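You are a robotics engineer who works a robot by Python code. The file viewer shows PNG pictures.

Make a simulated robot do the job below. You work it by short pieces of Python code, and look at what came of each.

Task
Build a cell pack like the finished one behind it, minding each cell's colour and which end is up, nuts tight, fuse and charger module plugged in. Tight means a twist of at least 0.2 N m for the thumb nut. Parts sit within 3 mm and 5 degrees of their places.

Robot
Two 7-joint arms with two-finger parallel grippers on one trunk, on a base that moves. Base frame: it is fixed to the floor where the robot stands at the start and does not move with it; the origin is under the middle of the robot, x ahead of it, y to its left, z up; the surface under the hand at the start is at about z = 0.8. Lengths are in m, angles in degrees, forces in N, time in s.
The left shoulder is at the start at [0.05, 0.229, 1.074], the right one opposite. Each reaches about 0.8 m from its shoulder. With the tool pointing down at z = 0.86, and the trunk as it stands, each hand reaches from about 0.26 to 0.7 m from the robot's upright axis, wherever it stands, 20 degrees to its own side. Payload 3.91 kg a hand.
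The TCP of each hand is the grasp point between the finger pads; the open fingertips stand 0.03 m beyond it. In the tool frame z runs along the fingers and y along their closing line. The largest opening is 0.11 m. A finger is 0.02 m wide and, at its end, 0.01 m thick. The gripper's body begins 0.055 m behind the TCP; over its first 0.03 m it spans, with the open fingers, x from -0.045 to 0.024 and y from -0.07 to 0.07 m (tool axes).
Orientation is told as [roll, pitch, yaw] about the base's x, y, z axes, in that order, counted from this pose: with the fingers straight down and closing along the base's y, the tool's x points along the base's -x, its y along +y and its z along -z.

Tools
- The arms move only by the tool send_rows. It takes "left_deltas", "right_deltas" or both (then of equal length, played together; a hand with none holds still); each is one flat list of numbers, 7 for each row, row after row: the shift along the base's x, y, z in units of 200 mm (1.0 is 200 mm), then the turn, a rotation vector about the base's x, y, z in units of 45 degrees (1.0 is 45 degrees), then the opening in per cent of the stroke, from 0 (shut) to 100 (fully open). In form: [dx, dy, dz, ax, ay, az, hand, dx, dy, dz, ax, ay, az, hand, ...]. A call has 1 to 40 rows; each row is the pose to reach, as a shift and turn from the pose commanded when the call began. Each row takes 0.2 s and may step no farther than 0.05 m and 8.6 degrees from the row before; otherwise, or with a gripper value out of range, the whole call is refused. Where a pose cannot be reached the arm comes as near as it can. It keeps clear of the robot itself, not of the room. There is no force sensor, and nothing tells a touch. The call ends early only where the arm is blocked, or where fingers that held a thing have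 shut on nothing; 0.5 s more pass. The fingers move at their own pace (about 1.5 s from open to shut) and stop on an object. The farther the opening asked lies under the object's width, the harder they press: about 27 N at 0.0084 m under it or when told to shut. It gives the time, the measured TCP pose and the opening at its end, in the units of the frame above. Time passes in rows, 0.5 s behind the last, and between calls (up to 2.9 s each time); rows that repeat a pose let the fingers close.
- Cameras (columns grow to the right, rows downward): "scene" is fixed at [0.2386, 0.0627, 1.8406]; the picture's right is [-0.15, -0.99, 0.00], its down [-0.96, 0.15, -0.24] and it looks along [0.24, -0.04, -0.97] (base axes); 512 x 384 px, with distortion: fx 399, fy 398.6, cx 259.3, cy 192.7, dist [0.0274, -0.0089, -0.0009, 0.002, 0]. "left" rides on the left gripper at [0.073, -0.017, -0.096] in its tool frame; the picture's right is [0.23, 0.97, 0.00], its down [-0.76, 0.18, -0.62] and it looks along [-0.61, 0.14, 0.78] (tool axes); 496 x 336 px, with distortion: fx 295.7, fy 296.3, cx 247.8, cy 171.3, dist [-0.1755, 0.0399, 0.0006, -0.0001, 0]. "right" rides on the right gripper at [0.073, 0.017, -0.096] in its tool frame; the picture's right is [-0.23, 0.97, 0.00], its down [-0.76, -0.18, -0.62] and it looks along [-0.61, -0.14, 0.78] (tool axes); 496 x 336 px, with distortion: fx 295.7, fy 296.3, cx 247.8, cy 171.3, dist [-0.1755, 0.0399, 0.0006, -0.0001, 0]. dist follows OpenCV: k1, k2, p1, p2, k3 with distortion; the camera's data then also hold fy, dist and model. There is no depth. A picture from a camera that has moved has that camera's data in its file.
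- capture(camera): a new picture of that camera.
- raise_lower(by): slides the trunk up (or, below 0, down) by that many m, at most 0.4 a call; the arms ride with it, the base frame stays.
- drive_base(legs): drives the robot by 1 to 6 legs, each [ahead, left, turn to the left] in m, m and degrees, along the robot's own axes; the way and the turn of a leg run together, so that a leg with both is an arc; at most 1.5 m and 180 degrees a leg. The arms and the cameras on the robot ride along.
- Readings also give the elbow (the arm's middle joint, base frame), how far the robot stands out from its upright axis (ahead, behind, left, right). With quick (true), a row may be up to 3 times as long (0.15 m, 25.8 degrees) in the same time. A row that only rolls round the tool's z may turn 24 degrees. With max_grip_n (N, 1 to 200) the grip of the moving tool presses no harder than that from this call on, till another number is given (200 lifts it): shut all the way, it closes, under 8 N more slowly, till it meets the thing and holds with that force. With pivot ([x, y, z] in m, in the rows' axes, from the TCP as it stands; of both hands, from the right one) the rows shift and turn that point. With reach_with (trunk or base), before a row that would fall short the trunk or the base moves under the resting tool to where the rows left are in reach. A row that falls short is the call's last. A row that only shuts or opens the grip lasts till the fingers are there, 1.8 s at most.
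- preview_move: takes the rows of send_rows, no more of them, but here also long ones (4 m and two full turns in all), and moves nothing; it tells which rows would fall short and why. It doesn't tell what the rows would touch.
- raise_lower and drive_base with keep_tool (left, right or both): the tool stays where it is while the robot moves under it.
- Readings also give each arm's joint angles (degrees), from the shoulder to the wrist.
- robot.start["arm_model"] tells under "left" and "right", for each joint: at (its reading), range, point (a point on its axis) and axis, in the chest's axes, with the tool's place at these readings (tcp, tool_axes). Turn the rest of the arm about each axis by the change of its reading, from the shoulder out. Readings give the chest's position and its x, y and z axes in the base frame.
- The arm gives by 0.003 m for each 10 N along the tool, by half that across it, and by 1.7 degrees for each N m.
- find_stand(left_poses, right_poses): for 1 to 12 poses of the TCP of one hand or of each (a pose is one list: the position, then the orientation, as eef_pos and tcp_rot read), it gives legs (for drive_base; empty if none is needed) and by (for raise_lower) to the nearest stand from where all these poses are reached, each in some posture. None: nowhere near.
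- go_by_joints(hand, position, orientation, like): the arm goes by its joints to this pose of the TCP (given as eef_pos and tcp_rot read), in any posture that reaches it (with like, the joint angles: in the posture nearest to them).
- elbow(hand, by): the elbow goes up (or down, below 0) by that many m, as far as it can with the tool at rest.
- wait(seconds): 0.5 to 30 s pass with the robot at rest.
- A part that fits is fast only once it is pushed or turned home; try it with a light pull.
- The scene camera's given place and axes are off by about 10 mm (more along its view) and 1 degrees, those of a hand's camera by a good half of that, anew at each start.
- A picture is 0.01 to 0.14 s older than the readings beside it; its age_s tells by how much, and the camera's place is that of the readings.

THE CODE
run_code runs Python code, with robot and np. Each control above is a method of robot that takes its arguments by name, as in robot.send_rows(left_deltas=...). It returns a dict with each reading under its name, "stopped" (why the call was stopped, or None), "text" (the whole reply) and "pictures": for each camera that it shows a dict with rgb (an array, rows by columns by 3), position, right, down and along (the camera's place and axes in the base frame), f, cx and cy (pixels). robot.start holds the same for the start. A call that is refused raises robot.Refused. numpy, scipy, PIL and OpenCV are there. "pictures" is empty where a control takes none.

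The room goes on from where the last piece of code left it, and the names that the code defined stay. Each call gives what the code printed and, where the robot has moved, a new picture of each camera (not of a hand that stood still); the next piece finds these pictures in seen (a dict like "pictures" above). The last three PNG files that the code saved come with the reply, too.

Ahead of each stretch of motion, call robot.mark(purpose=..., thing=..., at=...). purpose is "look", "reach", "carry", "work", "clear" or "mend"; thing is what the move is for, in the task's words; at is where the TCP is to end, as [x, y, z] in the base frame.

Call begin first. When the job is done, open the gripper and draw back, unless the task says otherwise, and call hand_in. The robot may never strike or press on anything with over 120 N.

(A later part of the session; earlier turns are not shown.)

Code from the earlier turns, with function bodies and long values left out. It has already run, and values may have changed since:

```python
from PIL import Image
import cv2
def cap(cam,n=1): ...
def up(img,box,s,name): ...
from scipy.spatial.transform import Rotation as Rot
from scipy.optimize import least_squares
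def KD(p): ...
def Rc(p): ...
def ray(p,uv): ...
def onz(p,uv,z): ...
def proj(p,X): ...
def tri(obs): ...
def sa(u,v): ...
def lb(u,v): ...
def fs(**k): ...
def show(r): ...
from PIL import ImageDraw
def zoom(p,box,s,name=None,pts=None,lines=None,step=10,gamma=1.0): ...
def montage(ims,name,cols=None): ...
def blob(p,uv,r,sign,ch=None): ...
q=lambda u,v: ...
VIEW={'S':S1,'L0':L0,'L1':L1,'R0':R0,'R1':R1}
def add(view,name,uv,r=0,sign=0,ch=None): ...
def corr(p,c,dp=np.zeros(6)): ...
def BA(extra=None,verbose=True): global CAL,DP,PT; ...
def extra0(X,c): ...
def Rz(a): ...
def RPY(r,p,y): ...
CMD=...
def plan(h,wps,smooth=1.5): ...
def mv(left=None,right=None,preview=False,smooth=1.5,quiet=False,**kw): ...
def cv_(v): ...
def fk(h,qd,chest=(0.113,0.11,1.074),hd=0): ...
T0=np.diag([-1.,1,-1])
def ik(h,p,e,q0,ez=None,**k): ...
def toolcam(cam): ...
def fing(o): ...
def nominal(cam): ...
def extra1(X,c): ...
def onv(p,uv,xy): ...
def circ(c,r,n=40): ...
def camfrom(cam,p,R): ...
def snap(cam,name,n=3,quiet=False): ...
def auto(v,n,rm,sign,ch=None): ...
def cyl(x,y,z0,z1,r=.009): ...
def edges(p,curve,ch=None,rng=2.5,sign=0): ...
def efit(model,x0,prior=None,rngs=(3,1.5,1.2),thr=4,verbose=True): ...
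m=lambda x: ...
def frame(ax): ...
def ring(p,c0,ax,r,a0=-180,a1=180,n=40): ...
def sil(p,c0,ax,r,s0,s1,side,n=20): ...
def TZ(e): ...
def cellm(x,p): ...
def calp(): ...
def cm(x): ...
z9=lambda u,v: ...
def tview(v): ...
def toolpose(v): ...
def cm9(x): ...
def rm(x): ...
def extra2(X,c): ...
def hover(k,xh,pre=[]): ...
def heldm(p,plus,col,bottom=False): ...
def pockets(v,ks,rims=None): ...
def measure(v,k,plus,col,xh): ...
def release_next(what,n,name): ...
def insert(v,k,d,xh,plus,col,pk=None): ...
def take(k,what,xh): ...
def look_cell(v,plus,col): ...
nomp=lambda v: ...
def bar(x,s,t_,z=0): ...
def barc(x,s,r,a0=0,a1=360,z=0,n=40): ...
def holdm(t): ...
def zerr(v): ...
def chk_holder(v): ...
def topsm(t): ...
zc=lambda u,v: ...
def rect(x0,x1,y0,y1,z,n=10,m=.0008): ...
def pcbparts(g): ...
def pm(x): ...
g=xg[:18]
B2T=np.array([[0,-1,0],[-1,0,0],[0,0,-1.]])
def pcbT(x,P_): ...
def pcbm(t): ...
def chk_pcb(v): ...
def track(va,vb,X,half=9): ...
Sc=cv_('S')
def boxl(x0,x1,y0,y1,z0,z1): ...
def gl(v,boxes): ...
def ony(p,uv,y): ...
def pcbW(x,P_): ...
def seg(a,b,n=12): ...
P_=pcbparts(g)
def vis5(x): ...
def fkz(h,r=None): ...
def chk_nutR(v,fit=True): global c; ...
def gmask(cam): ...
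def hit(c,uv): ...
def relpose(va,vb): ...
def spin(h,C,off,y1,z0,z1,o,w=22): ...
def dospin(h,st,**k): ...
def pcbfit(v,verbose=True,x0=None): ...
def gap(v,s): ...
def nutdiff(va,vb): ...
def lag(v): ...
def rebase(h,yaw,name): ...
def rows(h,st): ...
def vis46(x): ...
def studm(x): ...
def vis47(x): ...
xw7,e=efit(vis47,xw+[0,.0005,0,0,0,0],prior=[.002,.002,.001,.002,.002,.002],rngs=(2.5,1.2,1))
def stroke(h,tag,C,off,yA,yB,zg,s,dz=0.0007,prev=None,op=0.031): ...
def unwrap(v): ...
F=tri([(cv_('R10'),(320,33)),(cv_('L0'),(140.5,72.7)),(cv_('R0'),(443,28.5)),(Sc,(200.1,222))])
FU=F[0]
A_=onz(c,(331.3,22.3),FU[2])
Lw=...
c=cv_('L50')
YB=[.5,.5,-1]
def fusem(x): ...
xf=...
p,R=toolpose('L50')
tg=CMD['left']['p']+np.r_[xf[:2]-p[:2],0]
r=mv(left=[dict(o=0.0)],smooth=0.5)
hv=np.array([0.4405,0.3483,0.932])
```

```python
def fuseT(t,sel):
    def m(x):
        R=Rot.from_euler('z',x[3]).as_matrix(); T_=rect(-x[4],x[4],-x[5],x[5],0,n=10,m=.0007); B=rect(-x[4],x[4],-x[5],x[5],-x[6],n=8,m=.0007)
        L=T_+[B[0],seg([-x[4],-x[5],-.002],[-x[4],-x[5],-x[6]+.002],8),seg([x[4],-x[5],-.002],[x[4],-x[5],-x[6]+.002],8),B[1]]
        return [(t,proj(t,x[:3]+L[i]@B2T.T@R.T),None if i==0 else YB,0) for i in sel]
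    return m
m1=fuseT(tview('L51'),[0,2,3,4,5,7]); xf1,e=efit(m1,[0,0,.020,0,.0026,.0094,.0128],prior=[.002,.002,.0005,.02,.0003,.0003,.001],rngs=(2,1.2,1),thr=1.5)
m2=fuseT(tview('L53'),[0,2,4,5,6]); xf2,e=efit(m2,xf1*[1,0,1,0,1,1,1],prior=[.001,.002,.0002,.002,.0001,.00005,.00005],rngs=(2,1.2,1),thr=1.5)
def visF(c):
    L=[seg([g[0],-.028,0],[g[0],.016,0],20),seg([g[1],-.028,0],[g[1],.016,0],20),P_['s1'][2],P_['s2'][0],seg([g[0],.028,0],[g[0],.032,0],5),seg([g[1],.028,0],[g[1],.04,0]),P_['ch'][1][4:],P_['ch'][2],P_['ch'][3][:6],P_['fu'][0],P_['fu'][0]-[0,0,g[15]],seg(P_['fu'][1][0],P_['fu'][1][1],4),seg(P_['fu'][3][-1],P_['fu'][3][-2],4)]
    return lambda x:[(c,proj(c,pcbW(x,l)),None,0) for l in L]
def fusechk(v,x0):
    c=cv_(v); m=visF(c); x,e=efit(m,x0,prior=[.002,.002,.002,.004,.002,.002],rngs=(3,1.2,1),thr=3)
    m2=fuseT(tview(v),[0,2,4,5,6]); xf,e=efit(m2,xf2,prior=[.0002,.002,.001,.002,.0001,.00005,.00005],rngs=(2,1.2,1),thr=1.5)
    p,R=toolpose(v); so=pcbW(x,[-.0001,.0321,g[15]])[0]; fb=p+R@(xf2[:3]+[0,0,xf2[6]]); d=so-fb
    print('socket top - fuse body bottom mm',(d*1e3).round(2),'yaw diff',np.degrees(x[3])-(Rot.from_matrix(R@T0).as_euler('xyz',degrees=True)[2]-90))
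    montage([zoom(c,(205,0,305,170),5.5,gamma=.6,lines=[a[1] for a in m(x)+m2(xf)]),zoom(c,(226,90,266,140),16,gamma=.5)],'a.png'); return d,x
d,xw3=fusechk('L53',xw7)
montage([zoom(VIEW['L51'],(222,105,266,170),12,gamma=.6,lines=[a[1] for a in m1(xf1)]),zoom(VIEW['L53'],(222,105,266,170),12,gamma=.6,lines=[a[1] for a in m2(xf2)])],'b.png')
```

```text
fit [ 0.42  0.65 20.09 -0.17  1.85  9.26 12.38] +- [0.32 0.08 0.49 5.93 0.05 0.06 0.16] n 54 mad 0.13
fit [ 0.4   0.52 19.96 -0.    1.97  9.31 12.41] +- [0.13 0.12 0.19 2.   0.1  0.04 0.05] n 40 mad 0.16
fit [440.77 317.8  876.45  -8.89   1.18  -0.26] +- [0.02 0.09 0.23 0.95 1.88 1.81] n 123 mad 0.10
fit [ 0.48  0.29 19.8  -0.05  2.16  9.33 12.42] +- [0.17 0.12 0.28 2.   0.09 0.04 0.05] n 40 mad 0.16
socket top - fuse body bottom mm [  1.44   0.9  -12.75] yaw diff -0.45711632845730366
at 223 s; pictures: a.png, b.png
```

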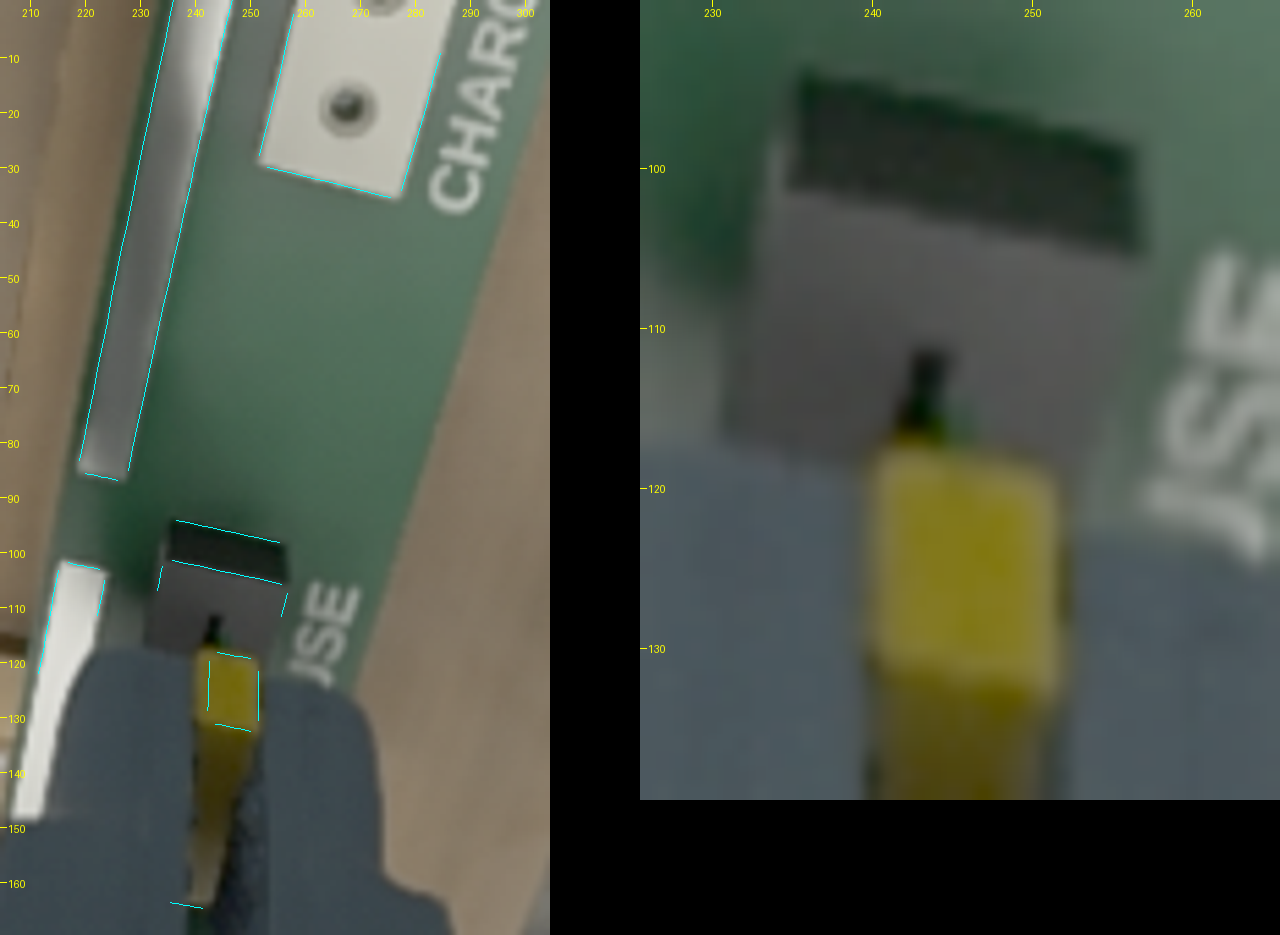

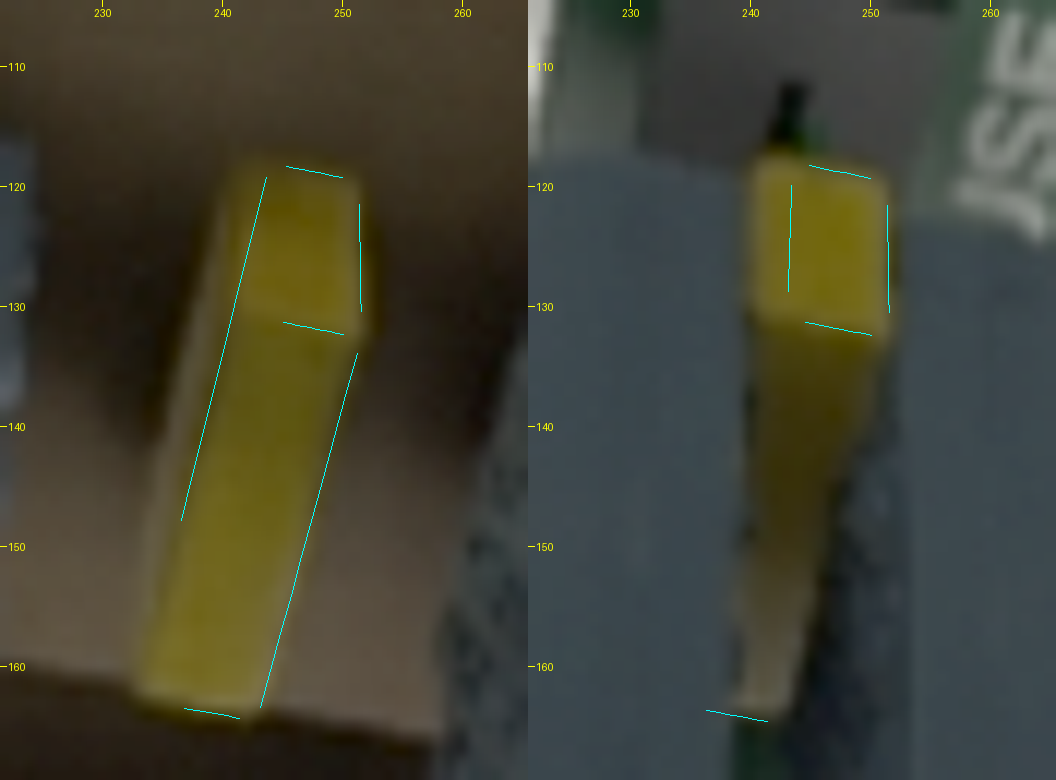

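```python
t=tview('L53'); print('blade',onz(t,(245.6,116),.038),'face centre',onz(t,(245.8,125),.0262))
xf2[1]=-0.00005; xf2[4]=0.00255
mv(left=[dict(d=[0.0009,0.0008,-0.004],yaw=89.55,v=.003)],smooth=1)
snap('left','L54',5); d,xw3=fusechk('L54',xw3)
```

```text
blade [ 0.0081 -0.0001  0.038 ] face centre [ 0.0096 -0.0002  0.0262]
left 3 rows t 223.7 cmd [0.4414 0.3491 0.928 ] err mm [ 0.  -0.2  0.2] rot [0.2, 0.1, 89.5] open 0.0042 q [128.4, 61.6, -123.8, 131.2, -75.9, 79.6, -27.8] trunk [-0.295, 0.208]
L54 cam-cmd [-0.6  0.1  0.6] tcp-cmd [ 0.  -0.2  0.2] rot [-0.16  0.23 -0.26] [-0.1   0.2  -0.05]
fit [441.   317.28 876.29  -7.44   1.5    0.35] +- [0.02 0.08 0.22 0.94 1.88 1.81] n 123 mad 0.11
fit [ 0.47 -0.22 19.77  0.01  2.69  9.32 12.42] +- [0.17 0.06 0.29 2.   0.04 0.04 0.05] n 39 mad 0.11
socket top - fuse body bottom mm [ -0.02   0.76 -10.15] yaw diff 0.16104815996481459
at 224 s; pictures: scene, a.png
```

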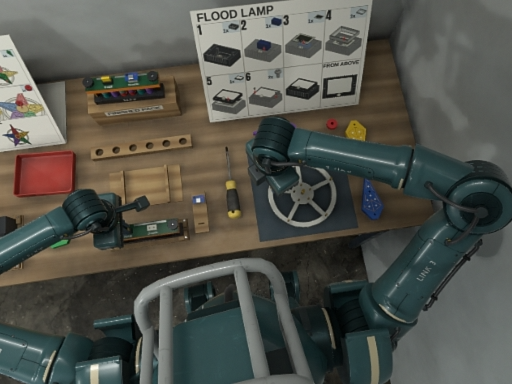

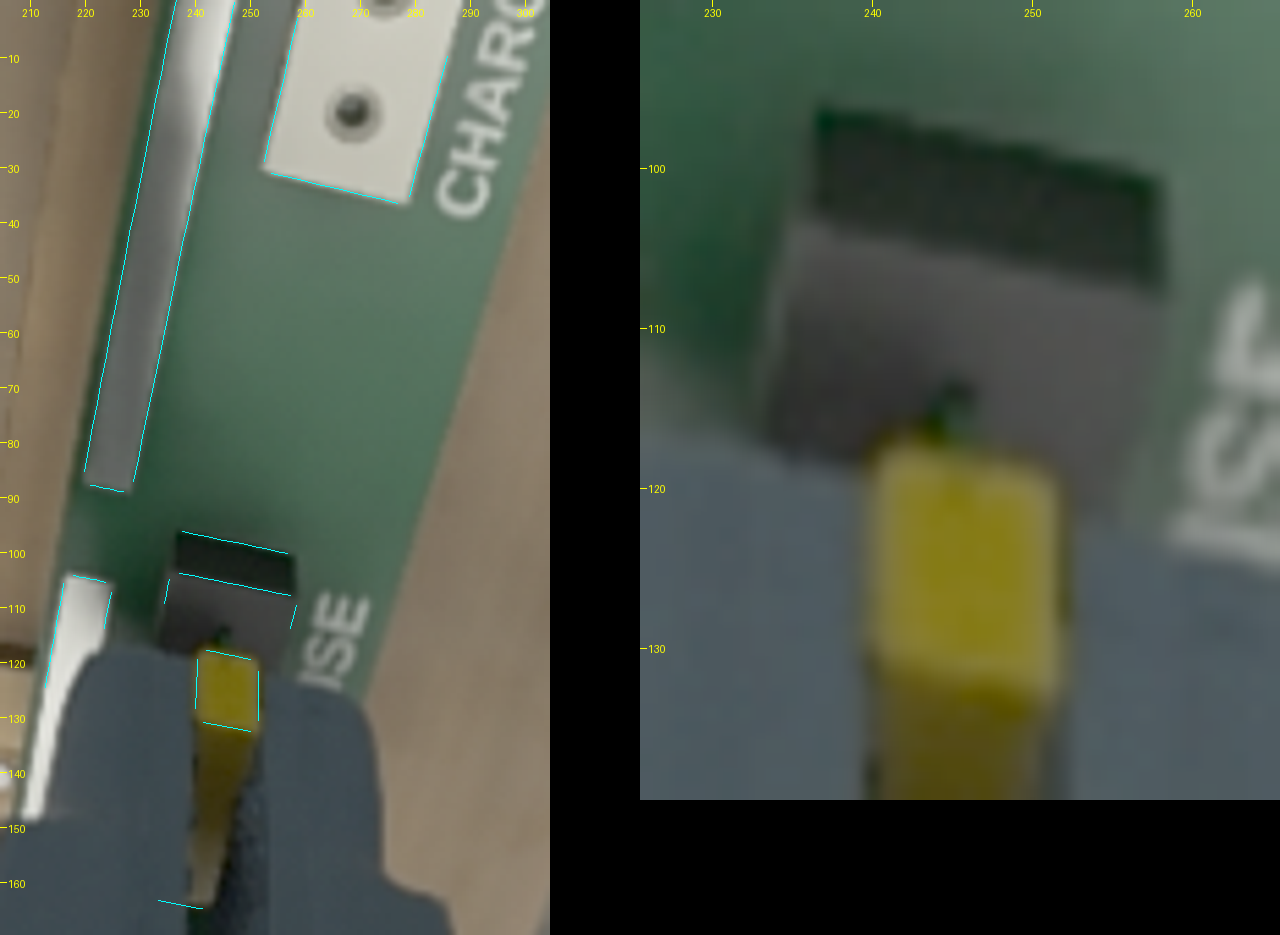

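```python
mv(left=[dict(d=[-0.0001,0.0007,-0.0015],n=1),dict(d=[0,0,-0.004],v=.003)],smooth=0.7)
snap('left','L55',5); d,xw3=fusechk('L55',xw3)
```

```text
left 4 rows t 224.8 cmd [0.4413 0.3498 0.9225] err mm [-0.3  0.1  0.7] rot [0.1, 0.3, 89.5] open 0.0042 q [127.8, 61.9, -124.0, 131.3, -76.8, 79.1, -27.8] trunk [-0.295, 0.208]
L55 cam-cmd [0.2 0.5 3. ] tcp-cmd [-0.3  0.1  0.7] rot [-0.16  0.03 -0.17] [-0.3   0.1  -0.05]
fit [441.26 317.66 875.21  -3.55   2.3    0.44] +- [0.02 0.08 0.21 0.9  1.87 1.8 ] n 123 mad 0.09
fit [ 0.47 -0.2  19.83 -0.03  2.69  9.32 12.43] +- [0.17 0.05 0.28 2.   0.04 0.04 0.05] n 39 mad 0.09
socket top - fuse body bottom mm [ 0.    0.28 -6.62] yaw diff 0.3413652215692755
at 225 s; pictures: scene, left, a.png
```

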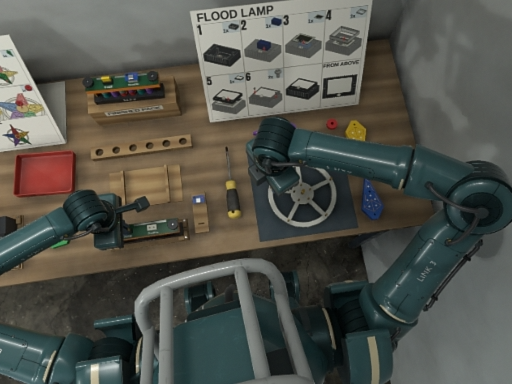

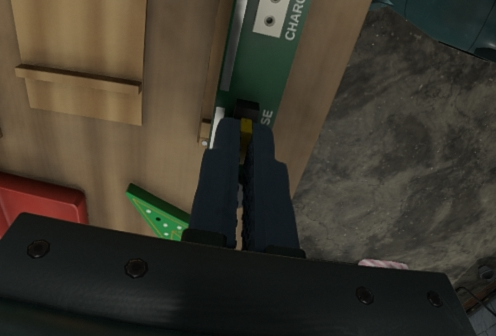

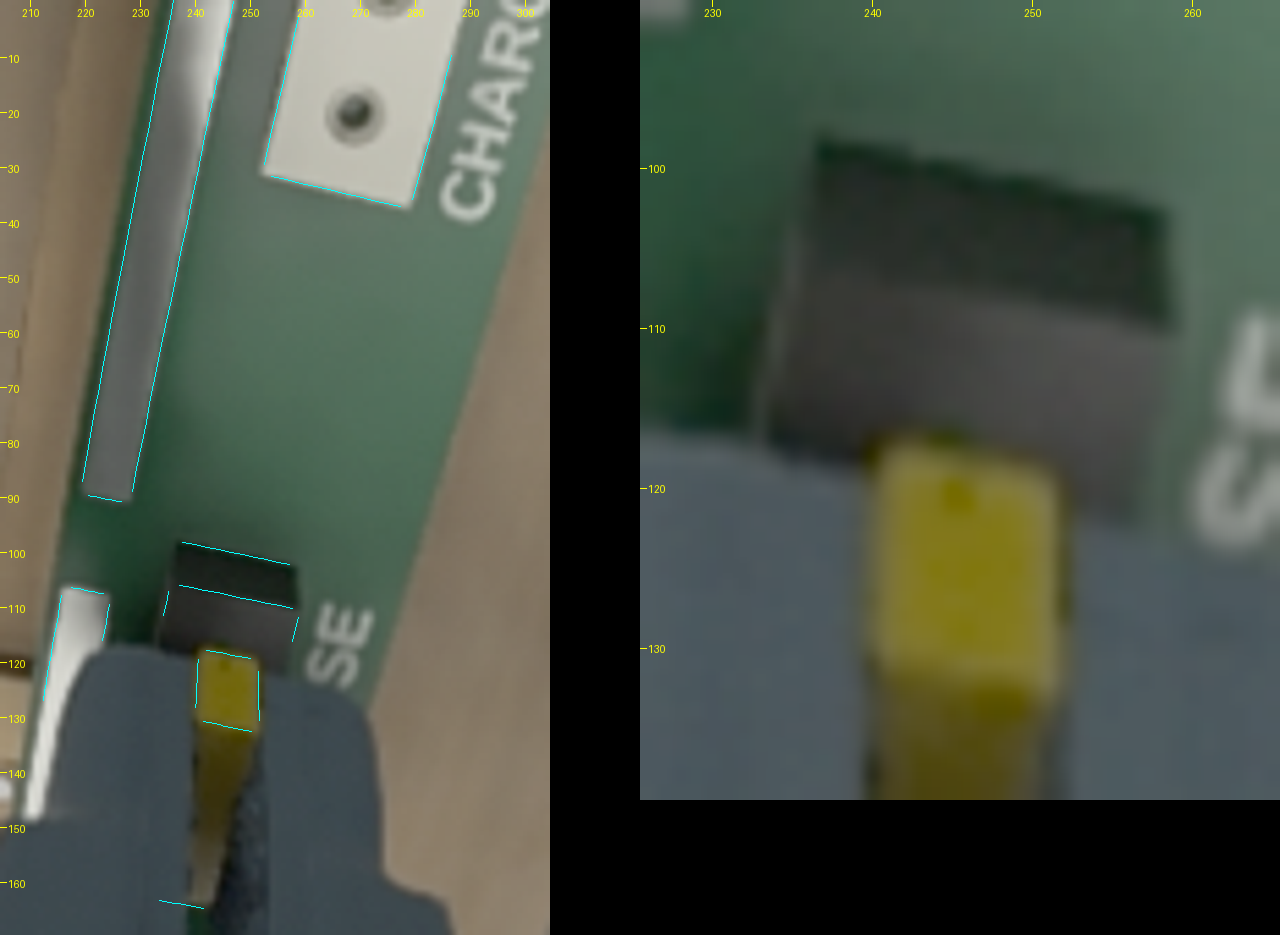

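```python
robot.mark(purpose='work',thing='fuse, pressed into its socket',at=[0.4413,0.35,0.917])
mv(left=[dict(d=[0,0.0004,-0.003],v=.002)],smooth=0.7)
snap('left','L56',5); d,xw3=fusechk('L56',xw3)
```

```text
left 3 rows t 225.7 cmd [0.4413 0.3502 0.9195] err mm [-0.4 -1.5  1.9] rot [0.1, 0.3, 89.5] open 0.0042 q [127.4, 61.8, -124.1, 131.3, -77.2, 78.8, -27.7] trunk [-0.295, 0.208]
L56 cam-cmd [ 0.9 -0.7  2.4] tcp-cmd [-0.4 -1.5  1.9] rot [-0.39  0.12 -0.18] [-0.3   0.1  -0.05]
fit [441.37 317.32 875.3   -3.67   3.11   1.12] +- [0.02 0.08 0.2  0.91 1.87 1.79] n 123 mad 0.12
fit [ 0.42 -0.17 19.95 -0.06  2.66  9.29 12.43] +- [0.17 0.06 0.29 2.   0.04 0.04 0.05] n 39 mad 0.15
socket top - fuse body bottom mm [-0.02  0.43 -3.69] yaw diff 0.3408139954342132
at 226 s; pictures: scene, a.png
```

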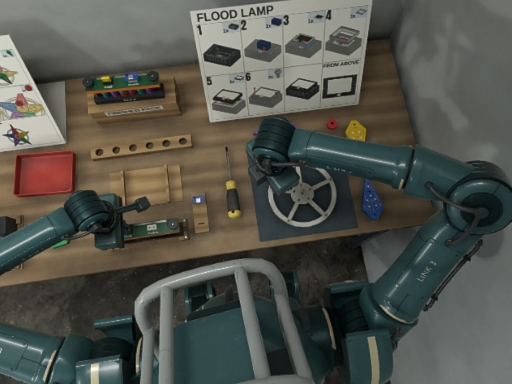

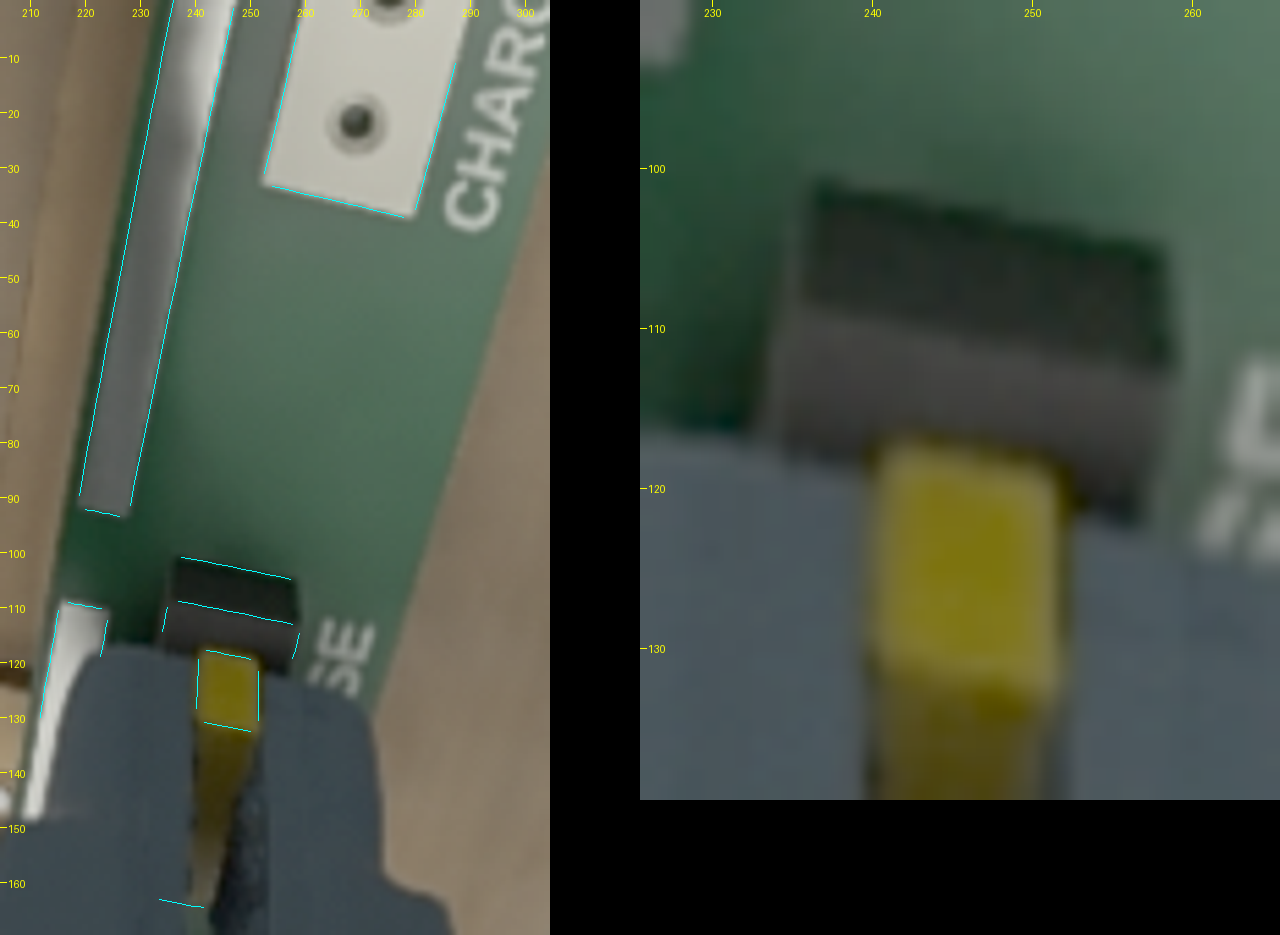

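```python
mv(left=[dict(d=[0,0.0003,-0.007],v=.003)],smooth=0.7)
snap('left','L57',5); d,xw3=fusechk('L57',xw3)
```

```text
left 4 rows t 226.7 cmd [0.4413 0.3505 0.9125] err mm [-0.4 -2.3  6.2] rot [-0.1, 0.1, 89.5] open 0.0042 q [126.9, 61.8, -124.2, 131.4, -77.8, 78.5, -27.5] trunk [-0.295, 0.208]
L57 cam-cmd [ 1.3 -0.6  7. ] tcp-cmd [-0.4 -2.3  6.2] rot [-0.24 -0.03 -0.16] [-0.1  -0.1  -0.05]
fit [441.6  317.54 873.06  -3.32   3.94   2.17] +- [0.02 0.08 0.2  0.9  1.88 1.79] n 120 mad 0.10
fit [ 0.43 -0.15 19.9  -0.03  2.63  9.29 12.43] +- [0.18 0.06 0.29 2.   0.04 0.04 0.05] n 39 mad 0.13
socket top - fuse body bottom mm [-0.02  0.48 -1.56] yaw diff 0.3519630880919081
at 227 s; pictures: scene, a.png
```

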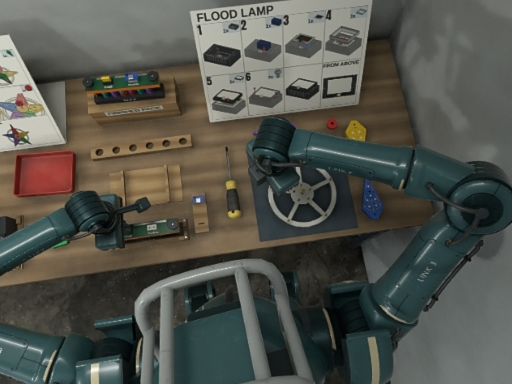

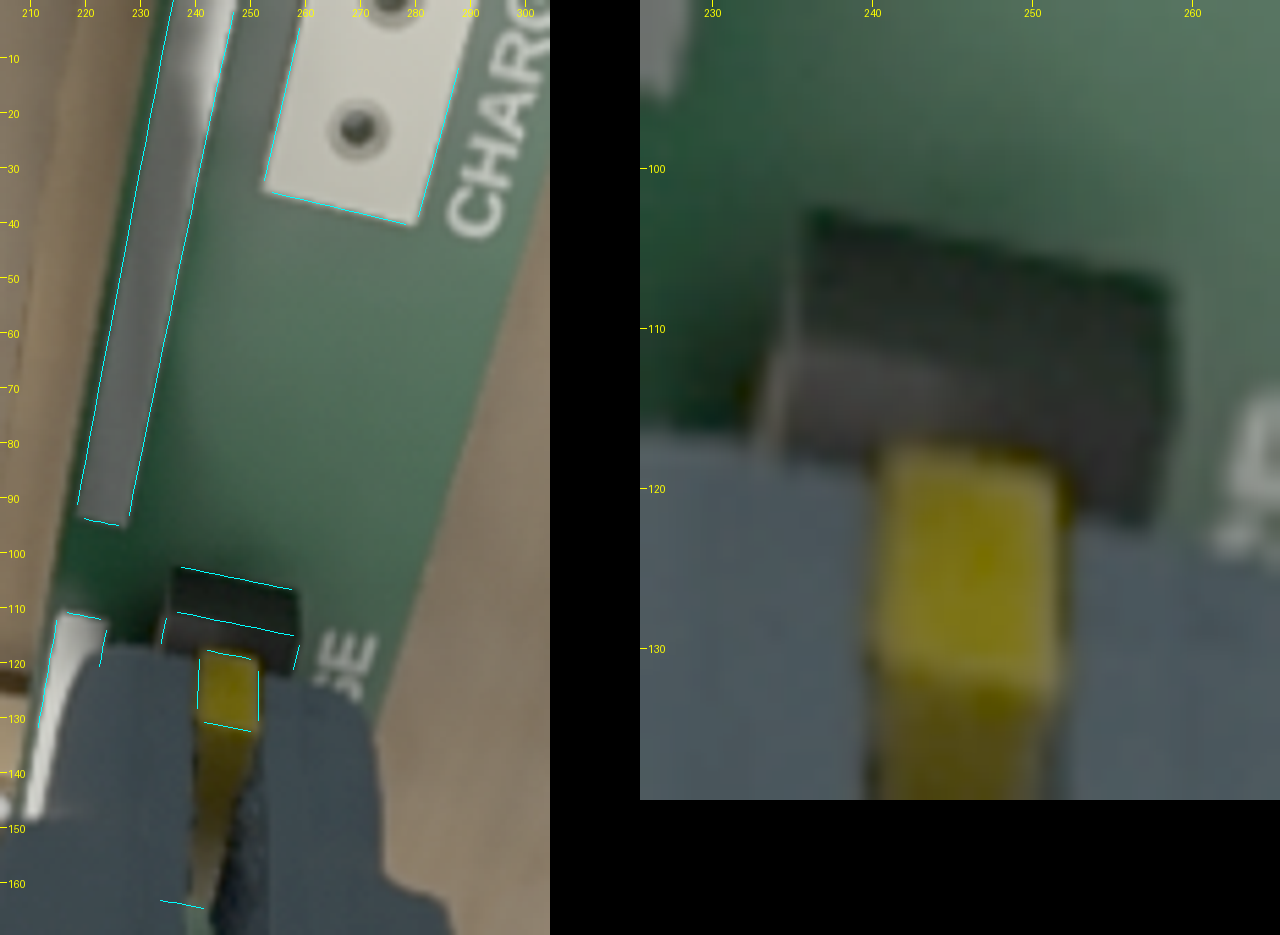

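```python
c=cv_('L42')
def modelm(x):
    L=[P_['fu'][3],P_['fu'][3]-[0,0,g[15]],P_['fu'][0]-[0,0,g[15]],P_['fu'][2][4:],seg([-.017,-.085,-.0016],[-.017,-.055,-.0016]),seg([-.017,.0,-.0016],[-.017,.085,-.0016],25),P_['el'][0][6:],seg([-.017,-.089,0],[-.008,-.089,0],5),seg([.017,.045,0],[.017,.06,0]),seg([.017,-.064,0],[.017,-.055,0],6)]
    return [(c,proj(c,pcbW(x,l)),None,0) for l in L]
f=lambda x:(proj(c,pcbW(np.r_[x,0,0],[[0,-.078,.012],[0,.078,.012],[-.006,.020,0],[-.006,.044,0]]))-np.array([(262.7,196),(414.5,223.3),(364.3,200.8),(385.5,204.5)])).ravel()
s=least_squares(f,[.803,.317,.95,0]); print(s.x,s.fun.round(1))
xm,e=efit(modelm,np.r_[s.x,0,0],prior=[.003,.003,.003,.01,.002,.002],rngs=(2,1.2,1),thr=3)
so=pcbW(xm,[0,.032,0])[0]; top=onv(c,(379.8,224.6),so[:2]); print('model fuse top over board',(top-so)*1e3)
for v in('L57',):
    cc=cv_(v); so=pcbW(xw3,[0,.0321,0])[0]; uv=proj(tview(v),[.00043,-.00015,.0199])[0]; print('my fuse top over board',(onv(cc,uv,so[:2])-so)*1e3)
zoom(c,(340,175,440,240),9,'a.png',gamma=.7,lines=[a[1] for a in modelm(xm)]+[(proj(c,pcbW(xm,l)),(255,0,255)) for l in rect(-.0026,.0026,.032-.0095,.032+.0095,.0225,m=0)])
```

```text
[ 0.8021  0.3181  0.9496 -0.0274] [ 0.  -0.1  0.2 -0.2 -0.2 -0.  -0.1  0.3]
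fit [800.31 317.22 951.03 -32.03  -1.44  -0.32] +- [0.24 0.19 0.3  1.76 1.94 1.92] n 100 mad 0.26
model fuse top over board [ 0.0731 -0.0765 22.4084]
my fuse top over board [-0.0452 -0.0079 22.6875]
at 227 s; pictures: a.png
```

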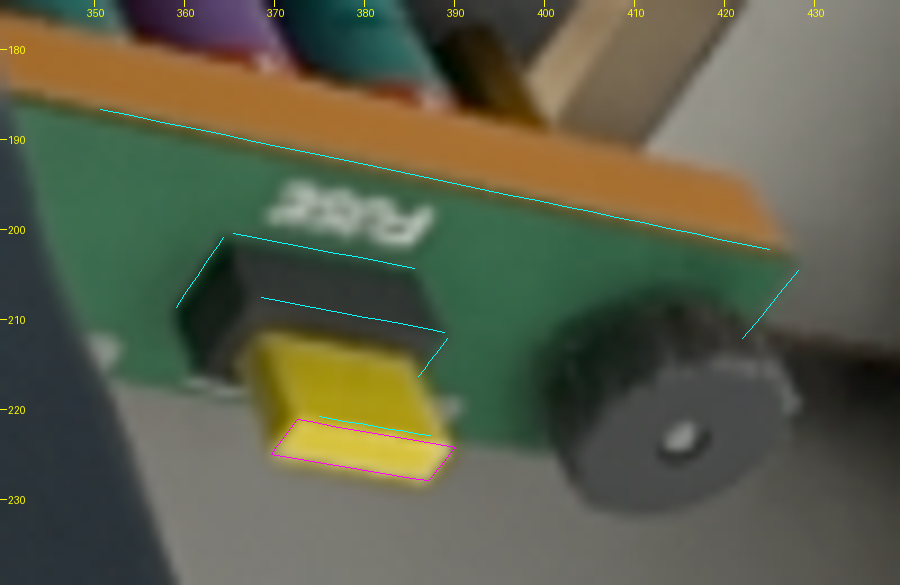

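```python
mv(left=[dict(z=0.9217,v=.004)],smooth=0.7)
snap('left','L58',5); d2,xw3=fusechk('L58',xw3+[0,0,.003,0,0,0]); relpose('L57','L58')
c=cv_('L50'); BL=[-1,0,1]
def modm(x):
    o=[]
    for v,sel,dd in(('L50',[0,1,2,3],np.zeros(3)),('R5',[0,1,2,3],np.array([-.0017,0.0002,0]))):
        cc=cv_(v); R=Rz(np.degrees(x[3])).as_matrix(); L=rect(-x[4],x[4],-x[5],x[5],0,n=14)
        o+=[(cc,proj(cc,x[:3]+dd+L[i]@R.T),BL,0) for i in sel]
    return o
xm_,e=efit(modm,[.513,.180,.8174,0,.009,.014],prior=[.003,.003,.002,.03,.002,.002],rngs=(3,1.5,1),thr=5)
zoom(c,(105,45,170,120),10,'b.png',lines=[a[1] for a in modm(xm_)[:4]],gamma=.7)
```

```text
left 3 rows t 227.5 cmd [0.4413 0.3505 0.9217] err mm [-0.1 -2.1 -2.8] rot [0.2, 0.3, 89.6] open 0.0042 q [127.0, 61.9, -123.9, 131.4, -77.4, 78.8, -27.6] trunk [-0.295, 0.208]
L58 cam-cmd [ 0.4 -1.2 -3. ] tcp-cmd [-0.1 -2.1 -2.8] rot [-0.27  0.28 -0.22] [-0.3   0.2   0.05]
fit [441.25 317.38 876.36  -3.67   4.63   3.16] +- [0.02 0.08 0.2  0.9  1.87 1.78] n 124 mad 0.11
fit [ 0.46 -0.2  19.81 -0.03  2.66  9.31 12.43] +- [0.18 0.06 0.29 2.   0.04 0.04 0.05] n 39 mad 0.13
socket top - fuse body bottom mm [-0.    0.46 -1.73] yaw diff 0.3177665915226485
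L57 -> L58 moved mm [0.12 0.14 0.08] deg [-0.14  0.25  0.01] cmd [0.  0.  9.2] [0. 0. 0.] n 25 mad 0.04
fit [512.26 179.73 817.93  -3.42  10.14  15.06] +- [0.07 0.05 0.15 3.03 0.04 0.03] n 112 mad 0.16
at 228 s; pictures: scene, a.png, b.png
```

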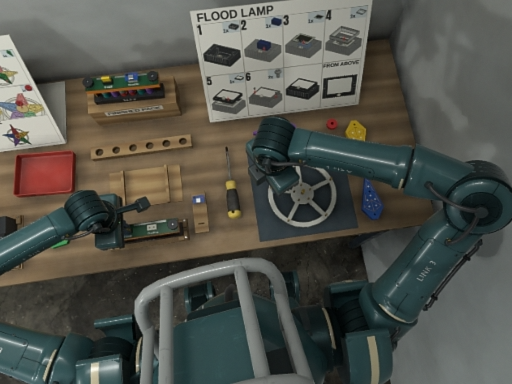

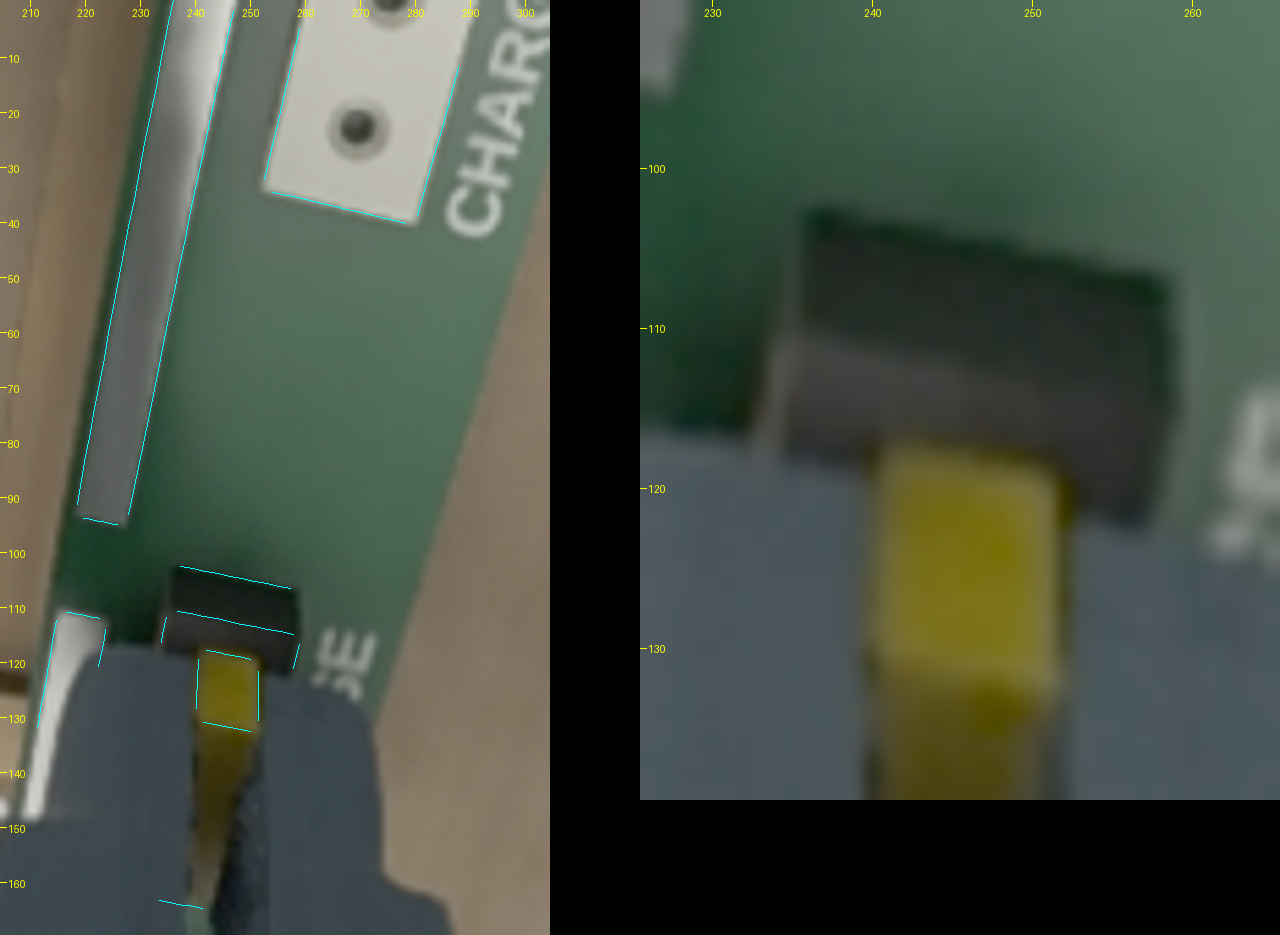

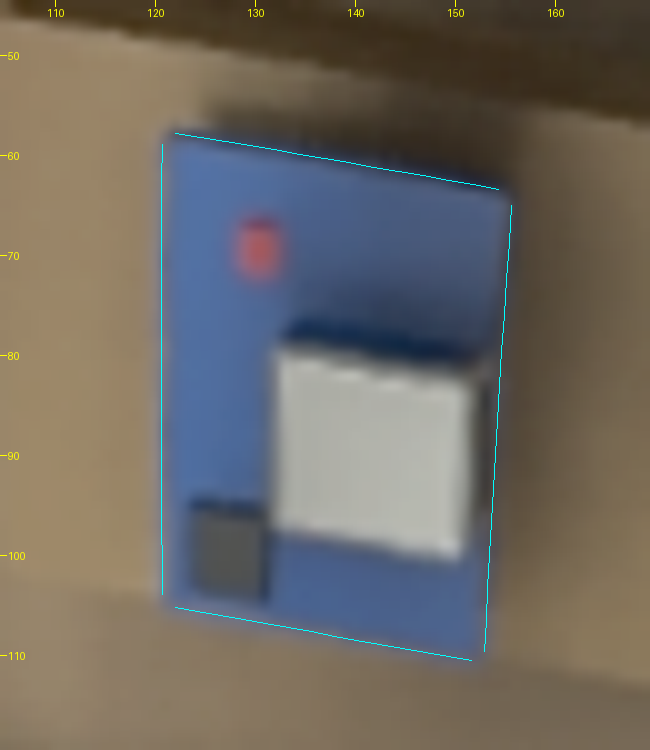

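```python
robot.mark(purpose='clear',thing='fuse',at=[0.4413,0.35,0.945])
mv(left=[dict(p=[0.4413,0.3495,0.9195],n=1),dict(o=0.03,n=2)],smooth=0.01)
tg=np.array([0.5118,0.1793,0.8452])
robot.mark(purpose='reach',thing='charger module',at=[float(v) for v in tg])
mv(left=[dict(z=0.94,v=.018,o=.033),dict(p=[0.462,0.33,0.948],v=.028),dict(p=tg+[0,0.015,0.065],yaw=89.9,v=.035),dict(p=tg+[0,0,0.03],v=.022),dict(p=tg+[0,0,0.008],v=.014),dict(p=tg,v=.006)],smooth=2)
snap('left','L59',4); t=tview('L59')
def modT(t,sel=(0,1,2,3)):
    L=rect(-.01,.01,-.015,.015,0,n=14)
    return lambda x:[(t,proj(t,pcbT(x,L[i])),BL,0) for i in sel]
m_=modT(t); xd,e=efit(m_,[0,0,.0262,0,0,0],prior=[.003,.003,.001,.02,.01,.01],rngs=(4,1.5,1),thr=4)
zoom(t,(195,90,295,185),9,'a.png',gamma=.6,lines=[a[1] for a in m_(xd)])
S5=cap('scene',8)
zoom(S5,(80,62,165,95),13,'b.png',gamma=.8,lines=[proj(Sc,pcbW(xm,l)) for l in rect(-.01,.01,-.0279-.015,-.0279+.015,.015,m=0)+rect(-.017,.017,-.089,.089,0,m=0)+rect(-.0026,.0026,.032-.0095,.032+.0095,.0225,m=0)])
```

```text
left 4 rows t 228.8 cmd [0.4413 0.3495 0.9195] err mm [ 1.1  0.2 -1.5] rot [0.1, 0.1, 89.5] open 0.0302 q [126.7, 61.6, -123.9, 131.3, -77.7, 78.8, -27.2] trunk [-0.295, 0.208]
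left 14 rows t 231.9 cmd [0.5118 0.1793 0.8452] err mm [ 1.   0.6 -0.3] rot [0.2, 0.2, 90.1] open 0.0334 q [109.6, 22.0, -120.3, 107.7, -78.0, 63.6, -12.3] trunk [-0.295, 0.208]
L59 cam-cmd [ 0.7  1.5 -1. ] tcp-cmd [ 1.   0.6 -0.3] rot [-0.08  0.15 -0.02] [-0.2  0.2  0.2]
fit [  1.11   0.48  25.19  -1.77 -17.45   8.4 ] +- [0.22 0.05 0.36 3.48 5.61 7.79] n 51 mad 0.12
at 232 s; pictures: scene, left, a.png, b.png
```

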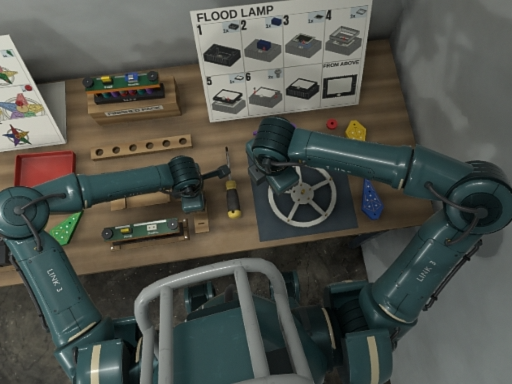

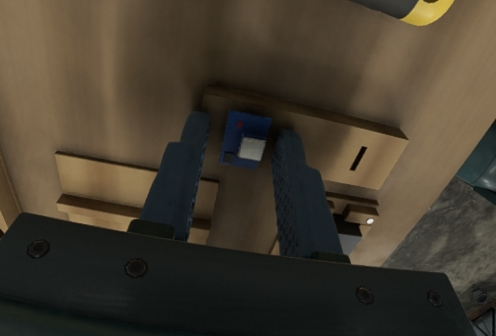

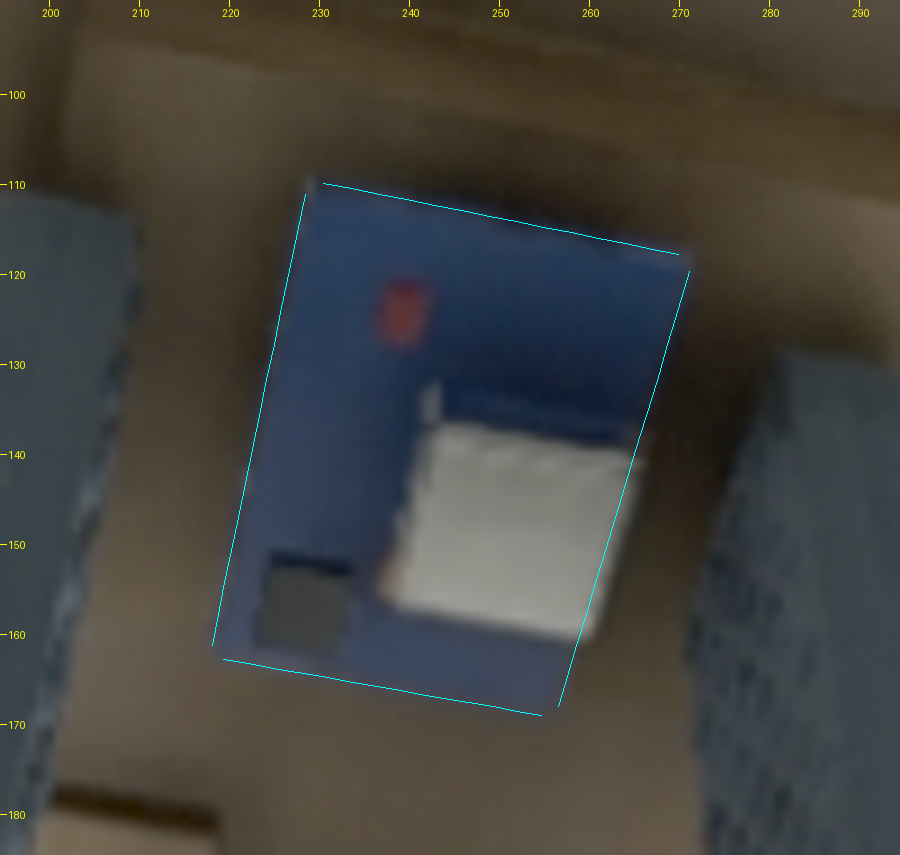

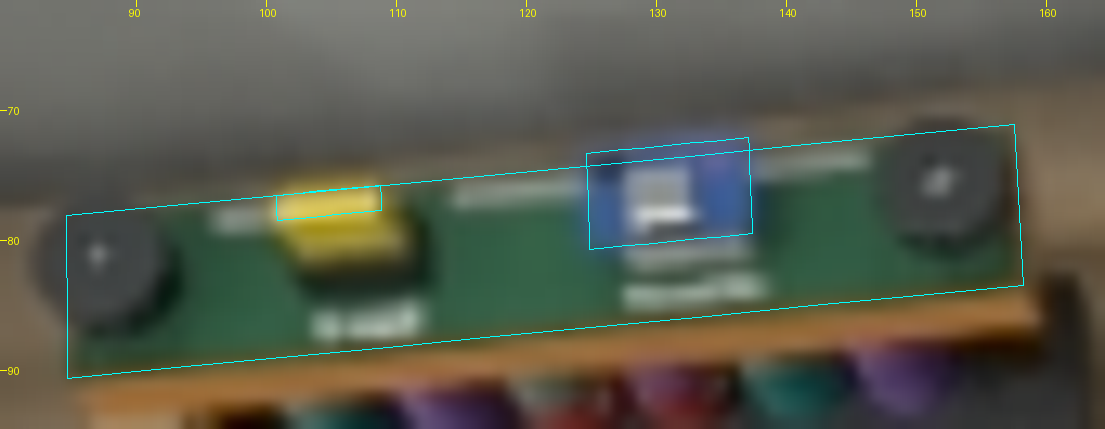

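```python
def modT(t,held=False):
    L=rect(-.01,.01,-.015,.015,0,n=14); L[0]=L[0]-[0,0,.0016]; L[1]=L[1]-[0,0,.0016]
    if held: L=[L[0][1:-1],L[2][3:-1],seg([.01,-.0146,-.0016],[.01,-.012,-.0016],6),seg([-.01,-.0146,0],[-.01,-.0125,0],6),seg([-.01,.008,0],[-.01,.014,0],6)]
    return lambda x:[(t,proj(t,pcbT(x,l)),BL,0) for l in L]
xd0,e=efit(modT(t),[0.0005,0.0005,.0264,0,0,0],prior=[.003,.003,.001,.02,.003,.003],rngs=(2,1.5,1),thr=4)
r=mv(left=[dict(o=0.0)],smooth=0.5); snap('left','L60',4,quiet=True); assert 0.017<r['left_opening']<0.0215
xd1,e=efit(modT(tview('L60'),True),xd0*[1,0,1,0,1,1],prior=[.001,.002,.0003,.005,.003,.003],rngs=(2,1.5,1),thr=3)
robot.mark(purpose='carry',thing='charger module, into its socket',at=[0.4412,0.2896,0.918])
hv=np.array([0.4413,0.2895+xd1[0],0.930])
mv(left=[dict(z=0.86,v=.007),dict(z=0.915,v=.025),dict(p=[0.503,0.195,0.945],v=.025),dict(p=hv+[0.008,-.010,.018],v=.028),dict(p=hv+[0,0,.008],v=.015),dict(p=hv,v=.008)],smooth=2)
snap('left','L61',5)
montage([zoom(VIEW[v],(195,60,305,200),5.5,gamma=.6) for v in('L60','L61')],'a.png')
c=cv_('L61'); zoom(c,(180,0,340,260),4,'b.png',gamma=.6,lines=[proj(c,pcbW(np.r_[0.4412,0.3174,.8764,-.004,0,0],l)) for k,L in pcbparts(g).items() for l in L])
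```

```text
fit [-0.12  0.64 26.47 -2.04  0.98  1.21] +- [0.17 0.04 0.28 3.42 2.78 2.92] n 50 mad 0.13
left 1 rows t 232.7 cmd [0.5118 0.1793 0.8452] err mm [ 0.9  0.5 -0.3] rot [0.2, 0.2, 90.1] open 0.0192 q [109.6, 22.0, -120.3, 107.7, -78.0, 63.6, -12.3] trunk [-0.295, 0.208]
fit [-0.26  0.05 26.35  0.11  2.03  1.82] +- [0.14 0.07 0.22 3.87 2.72 2.96] n 39 mad 0.20
left 14 rows t 236.0 cmd [0.4413 0.2892 0.93  ] err mm [ 0.6 -0.1 -1. ] rot [0.2, 0.2, 90.1] open 0.0192 q [125.4, 48.9, -119.6, 130.3, -73.3, 74.6, -17.1] trunk [-0.295, 0.208]
L61 cam-cmd [ 2.3  0.9 -0.6] tcp-cmd [ 0.6 -0.1 -1. ] rot [-0.09  0.05  0.02] [-0.2  0.2  0.2]
at 236 s; pictures: scene, left, a.png, b.png
```

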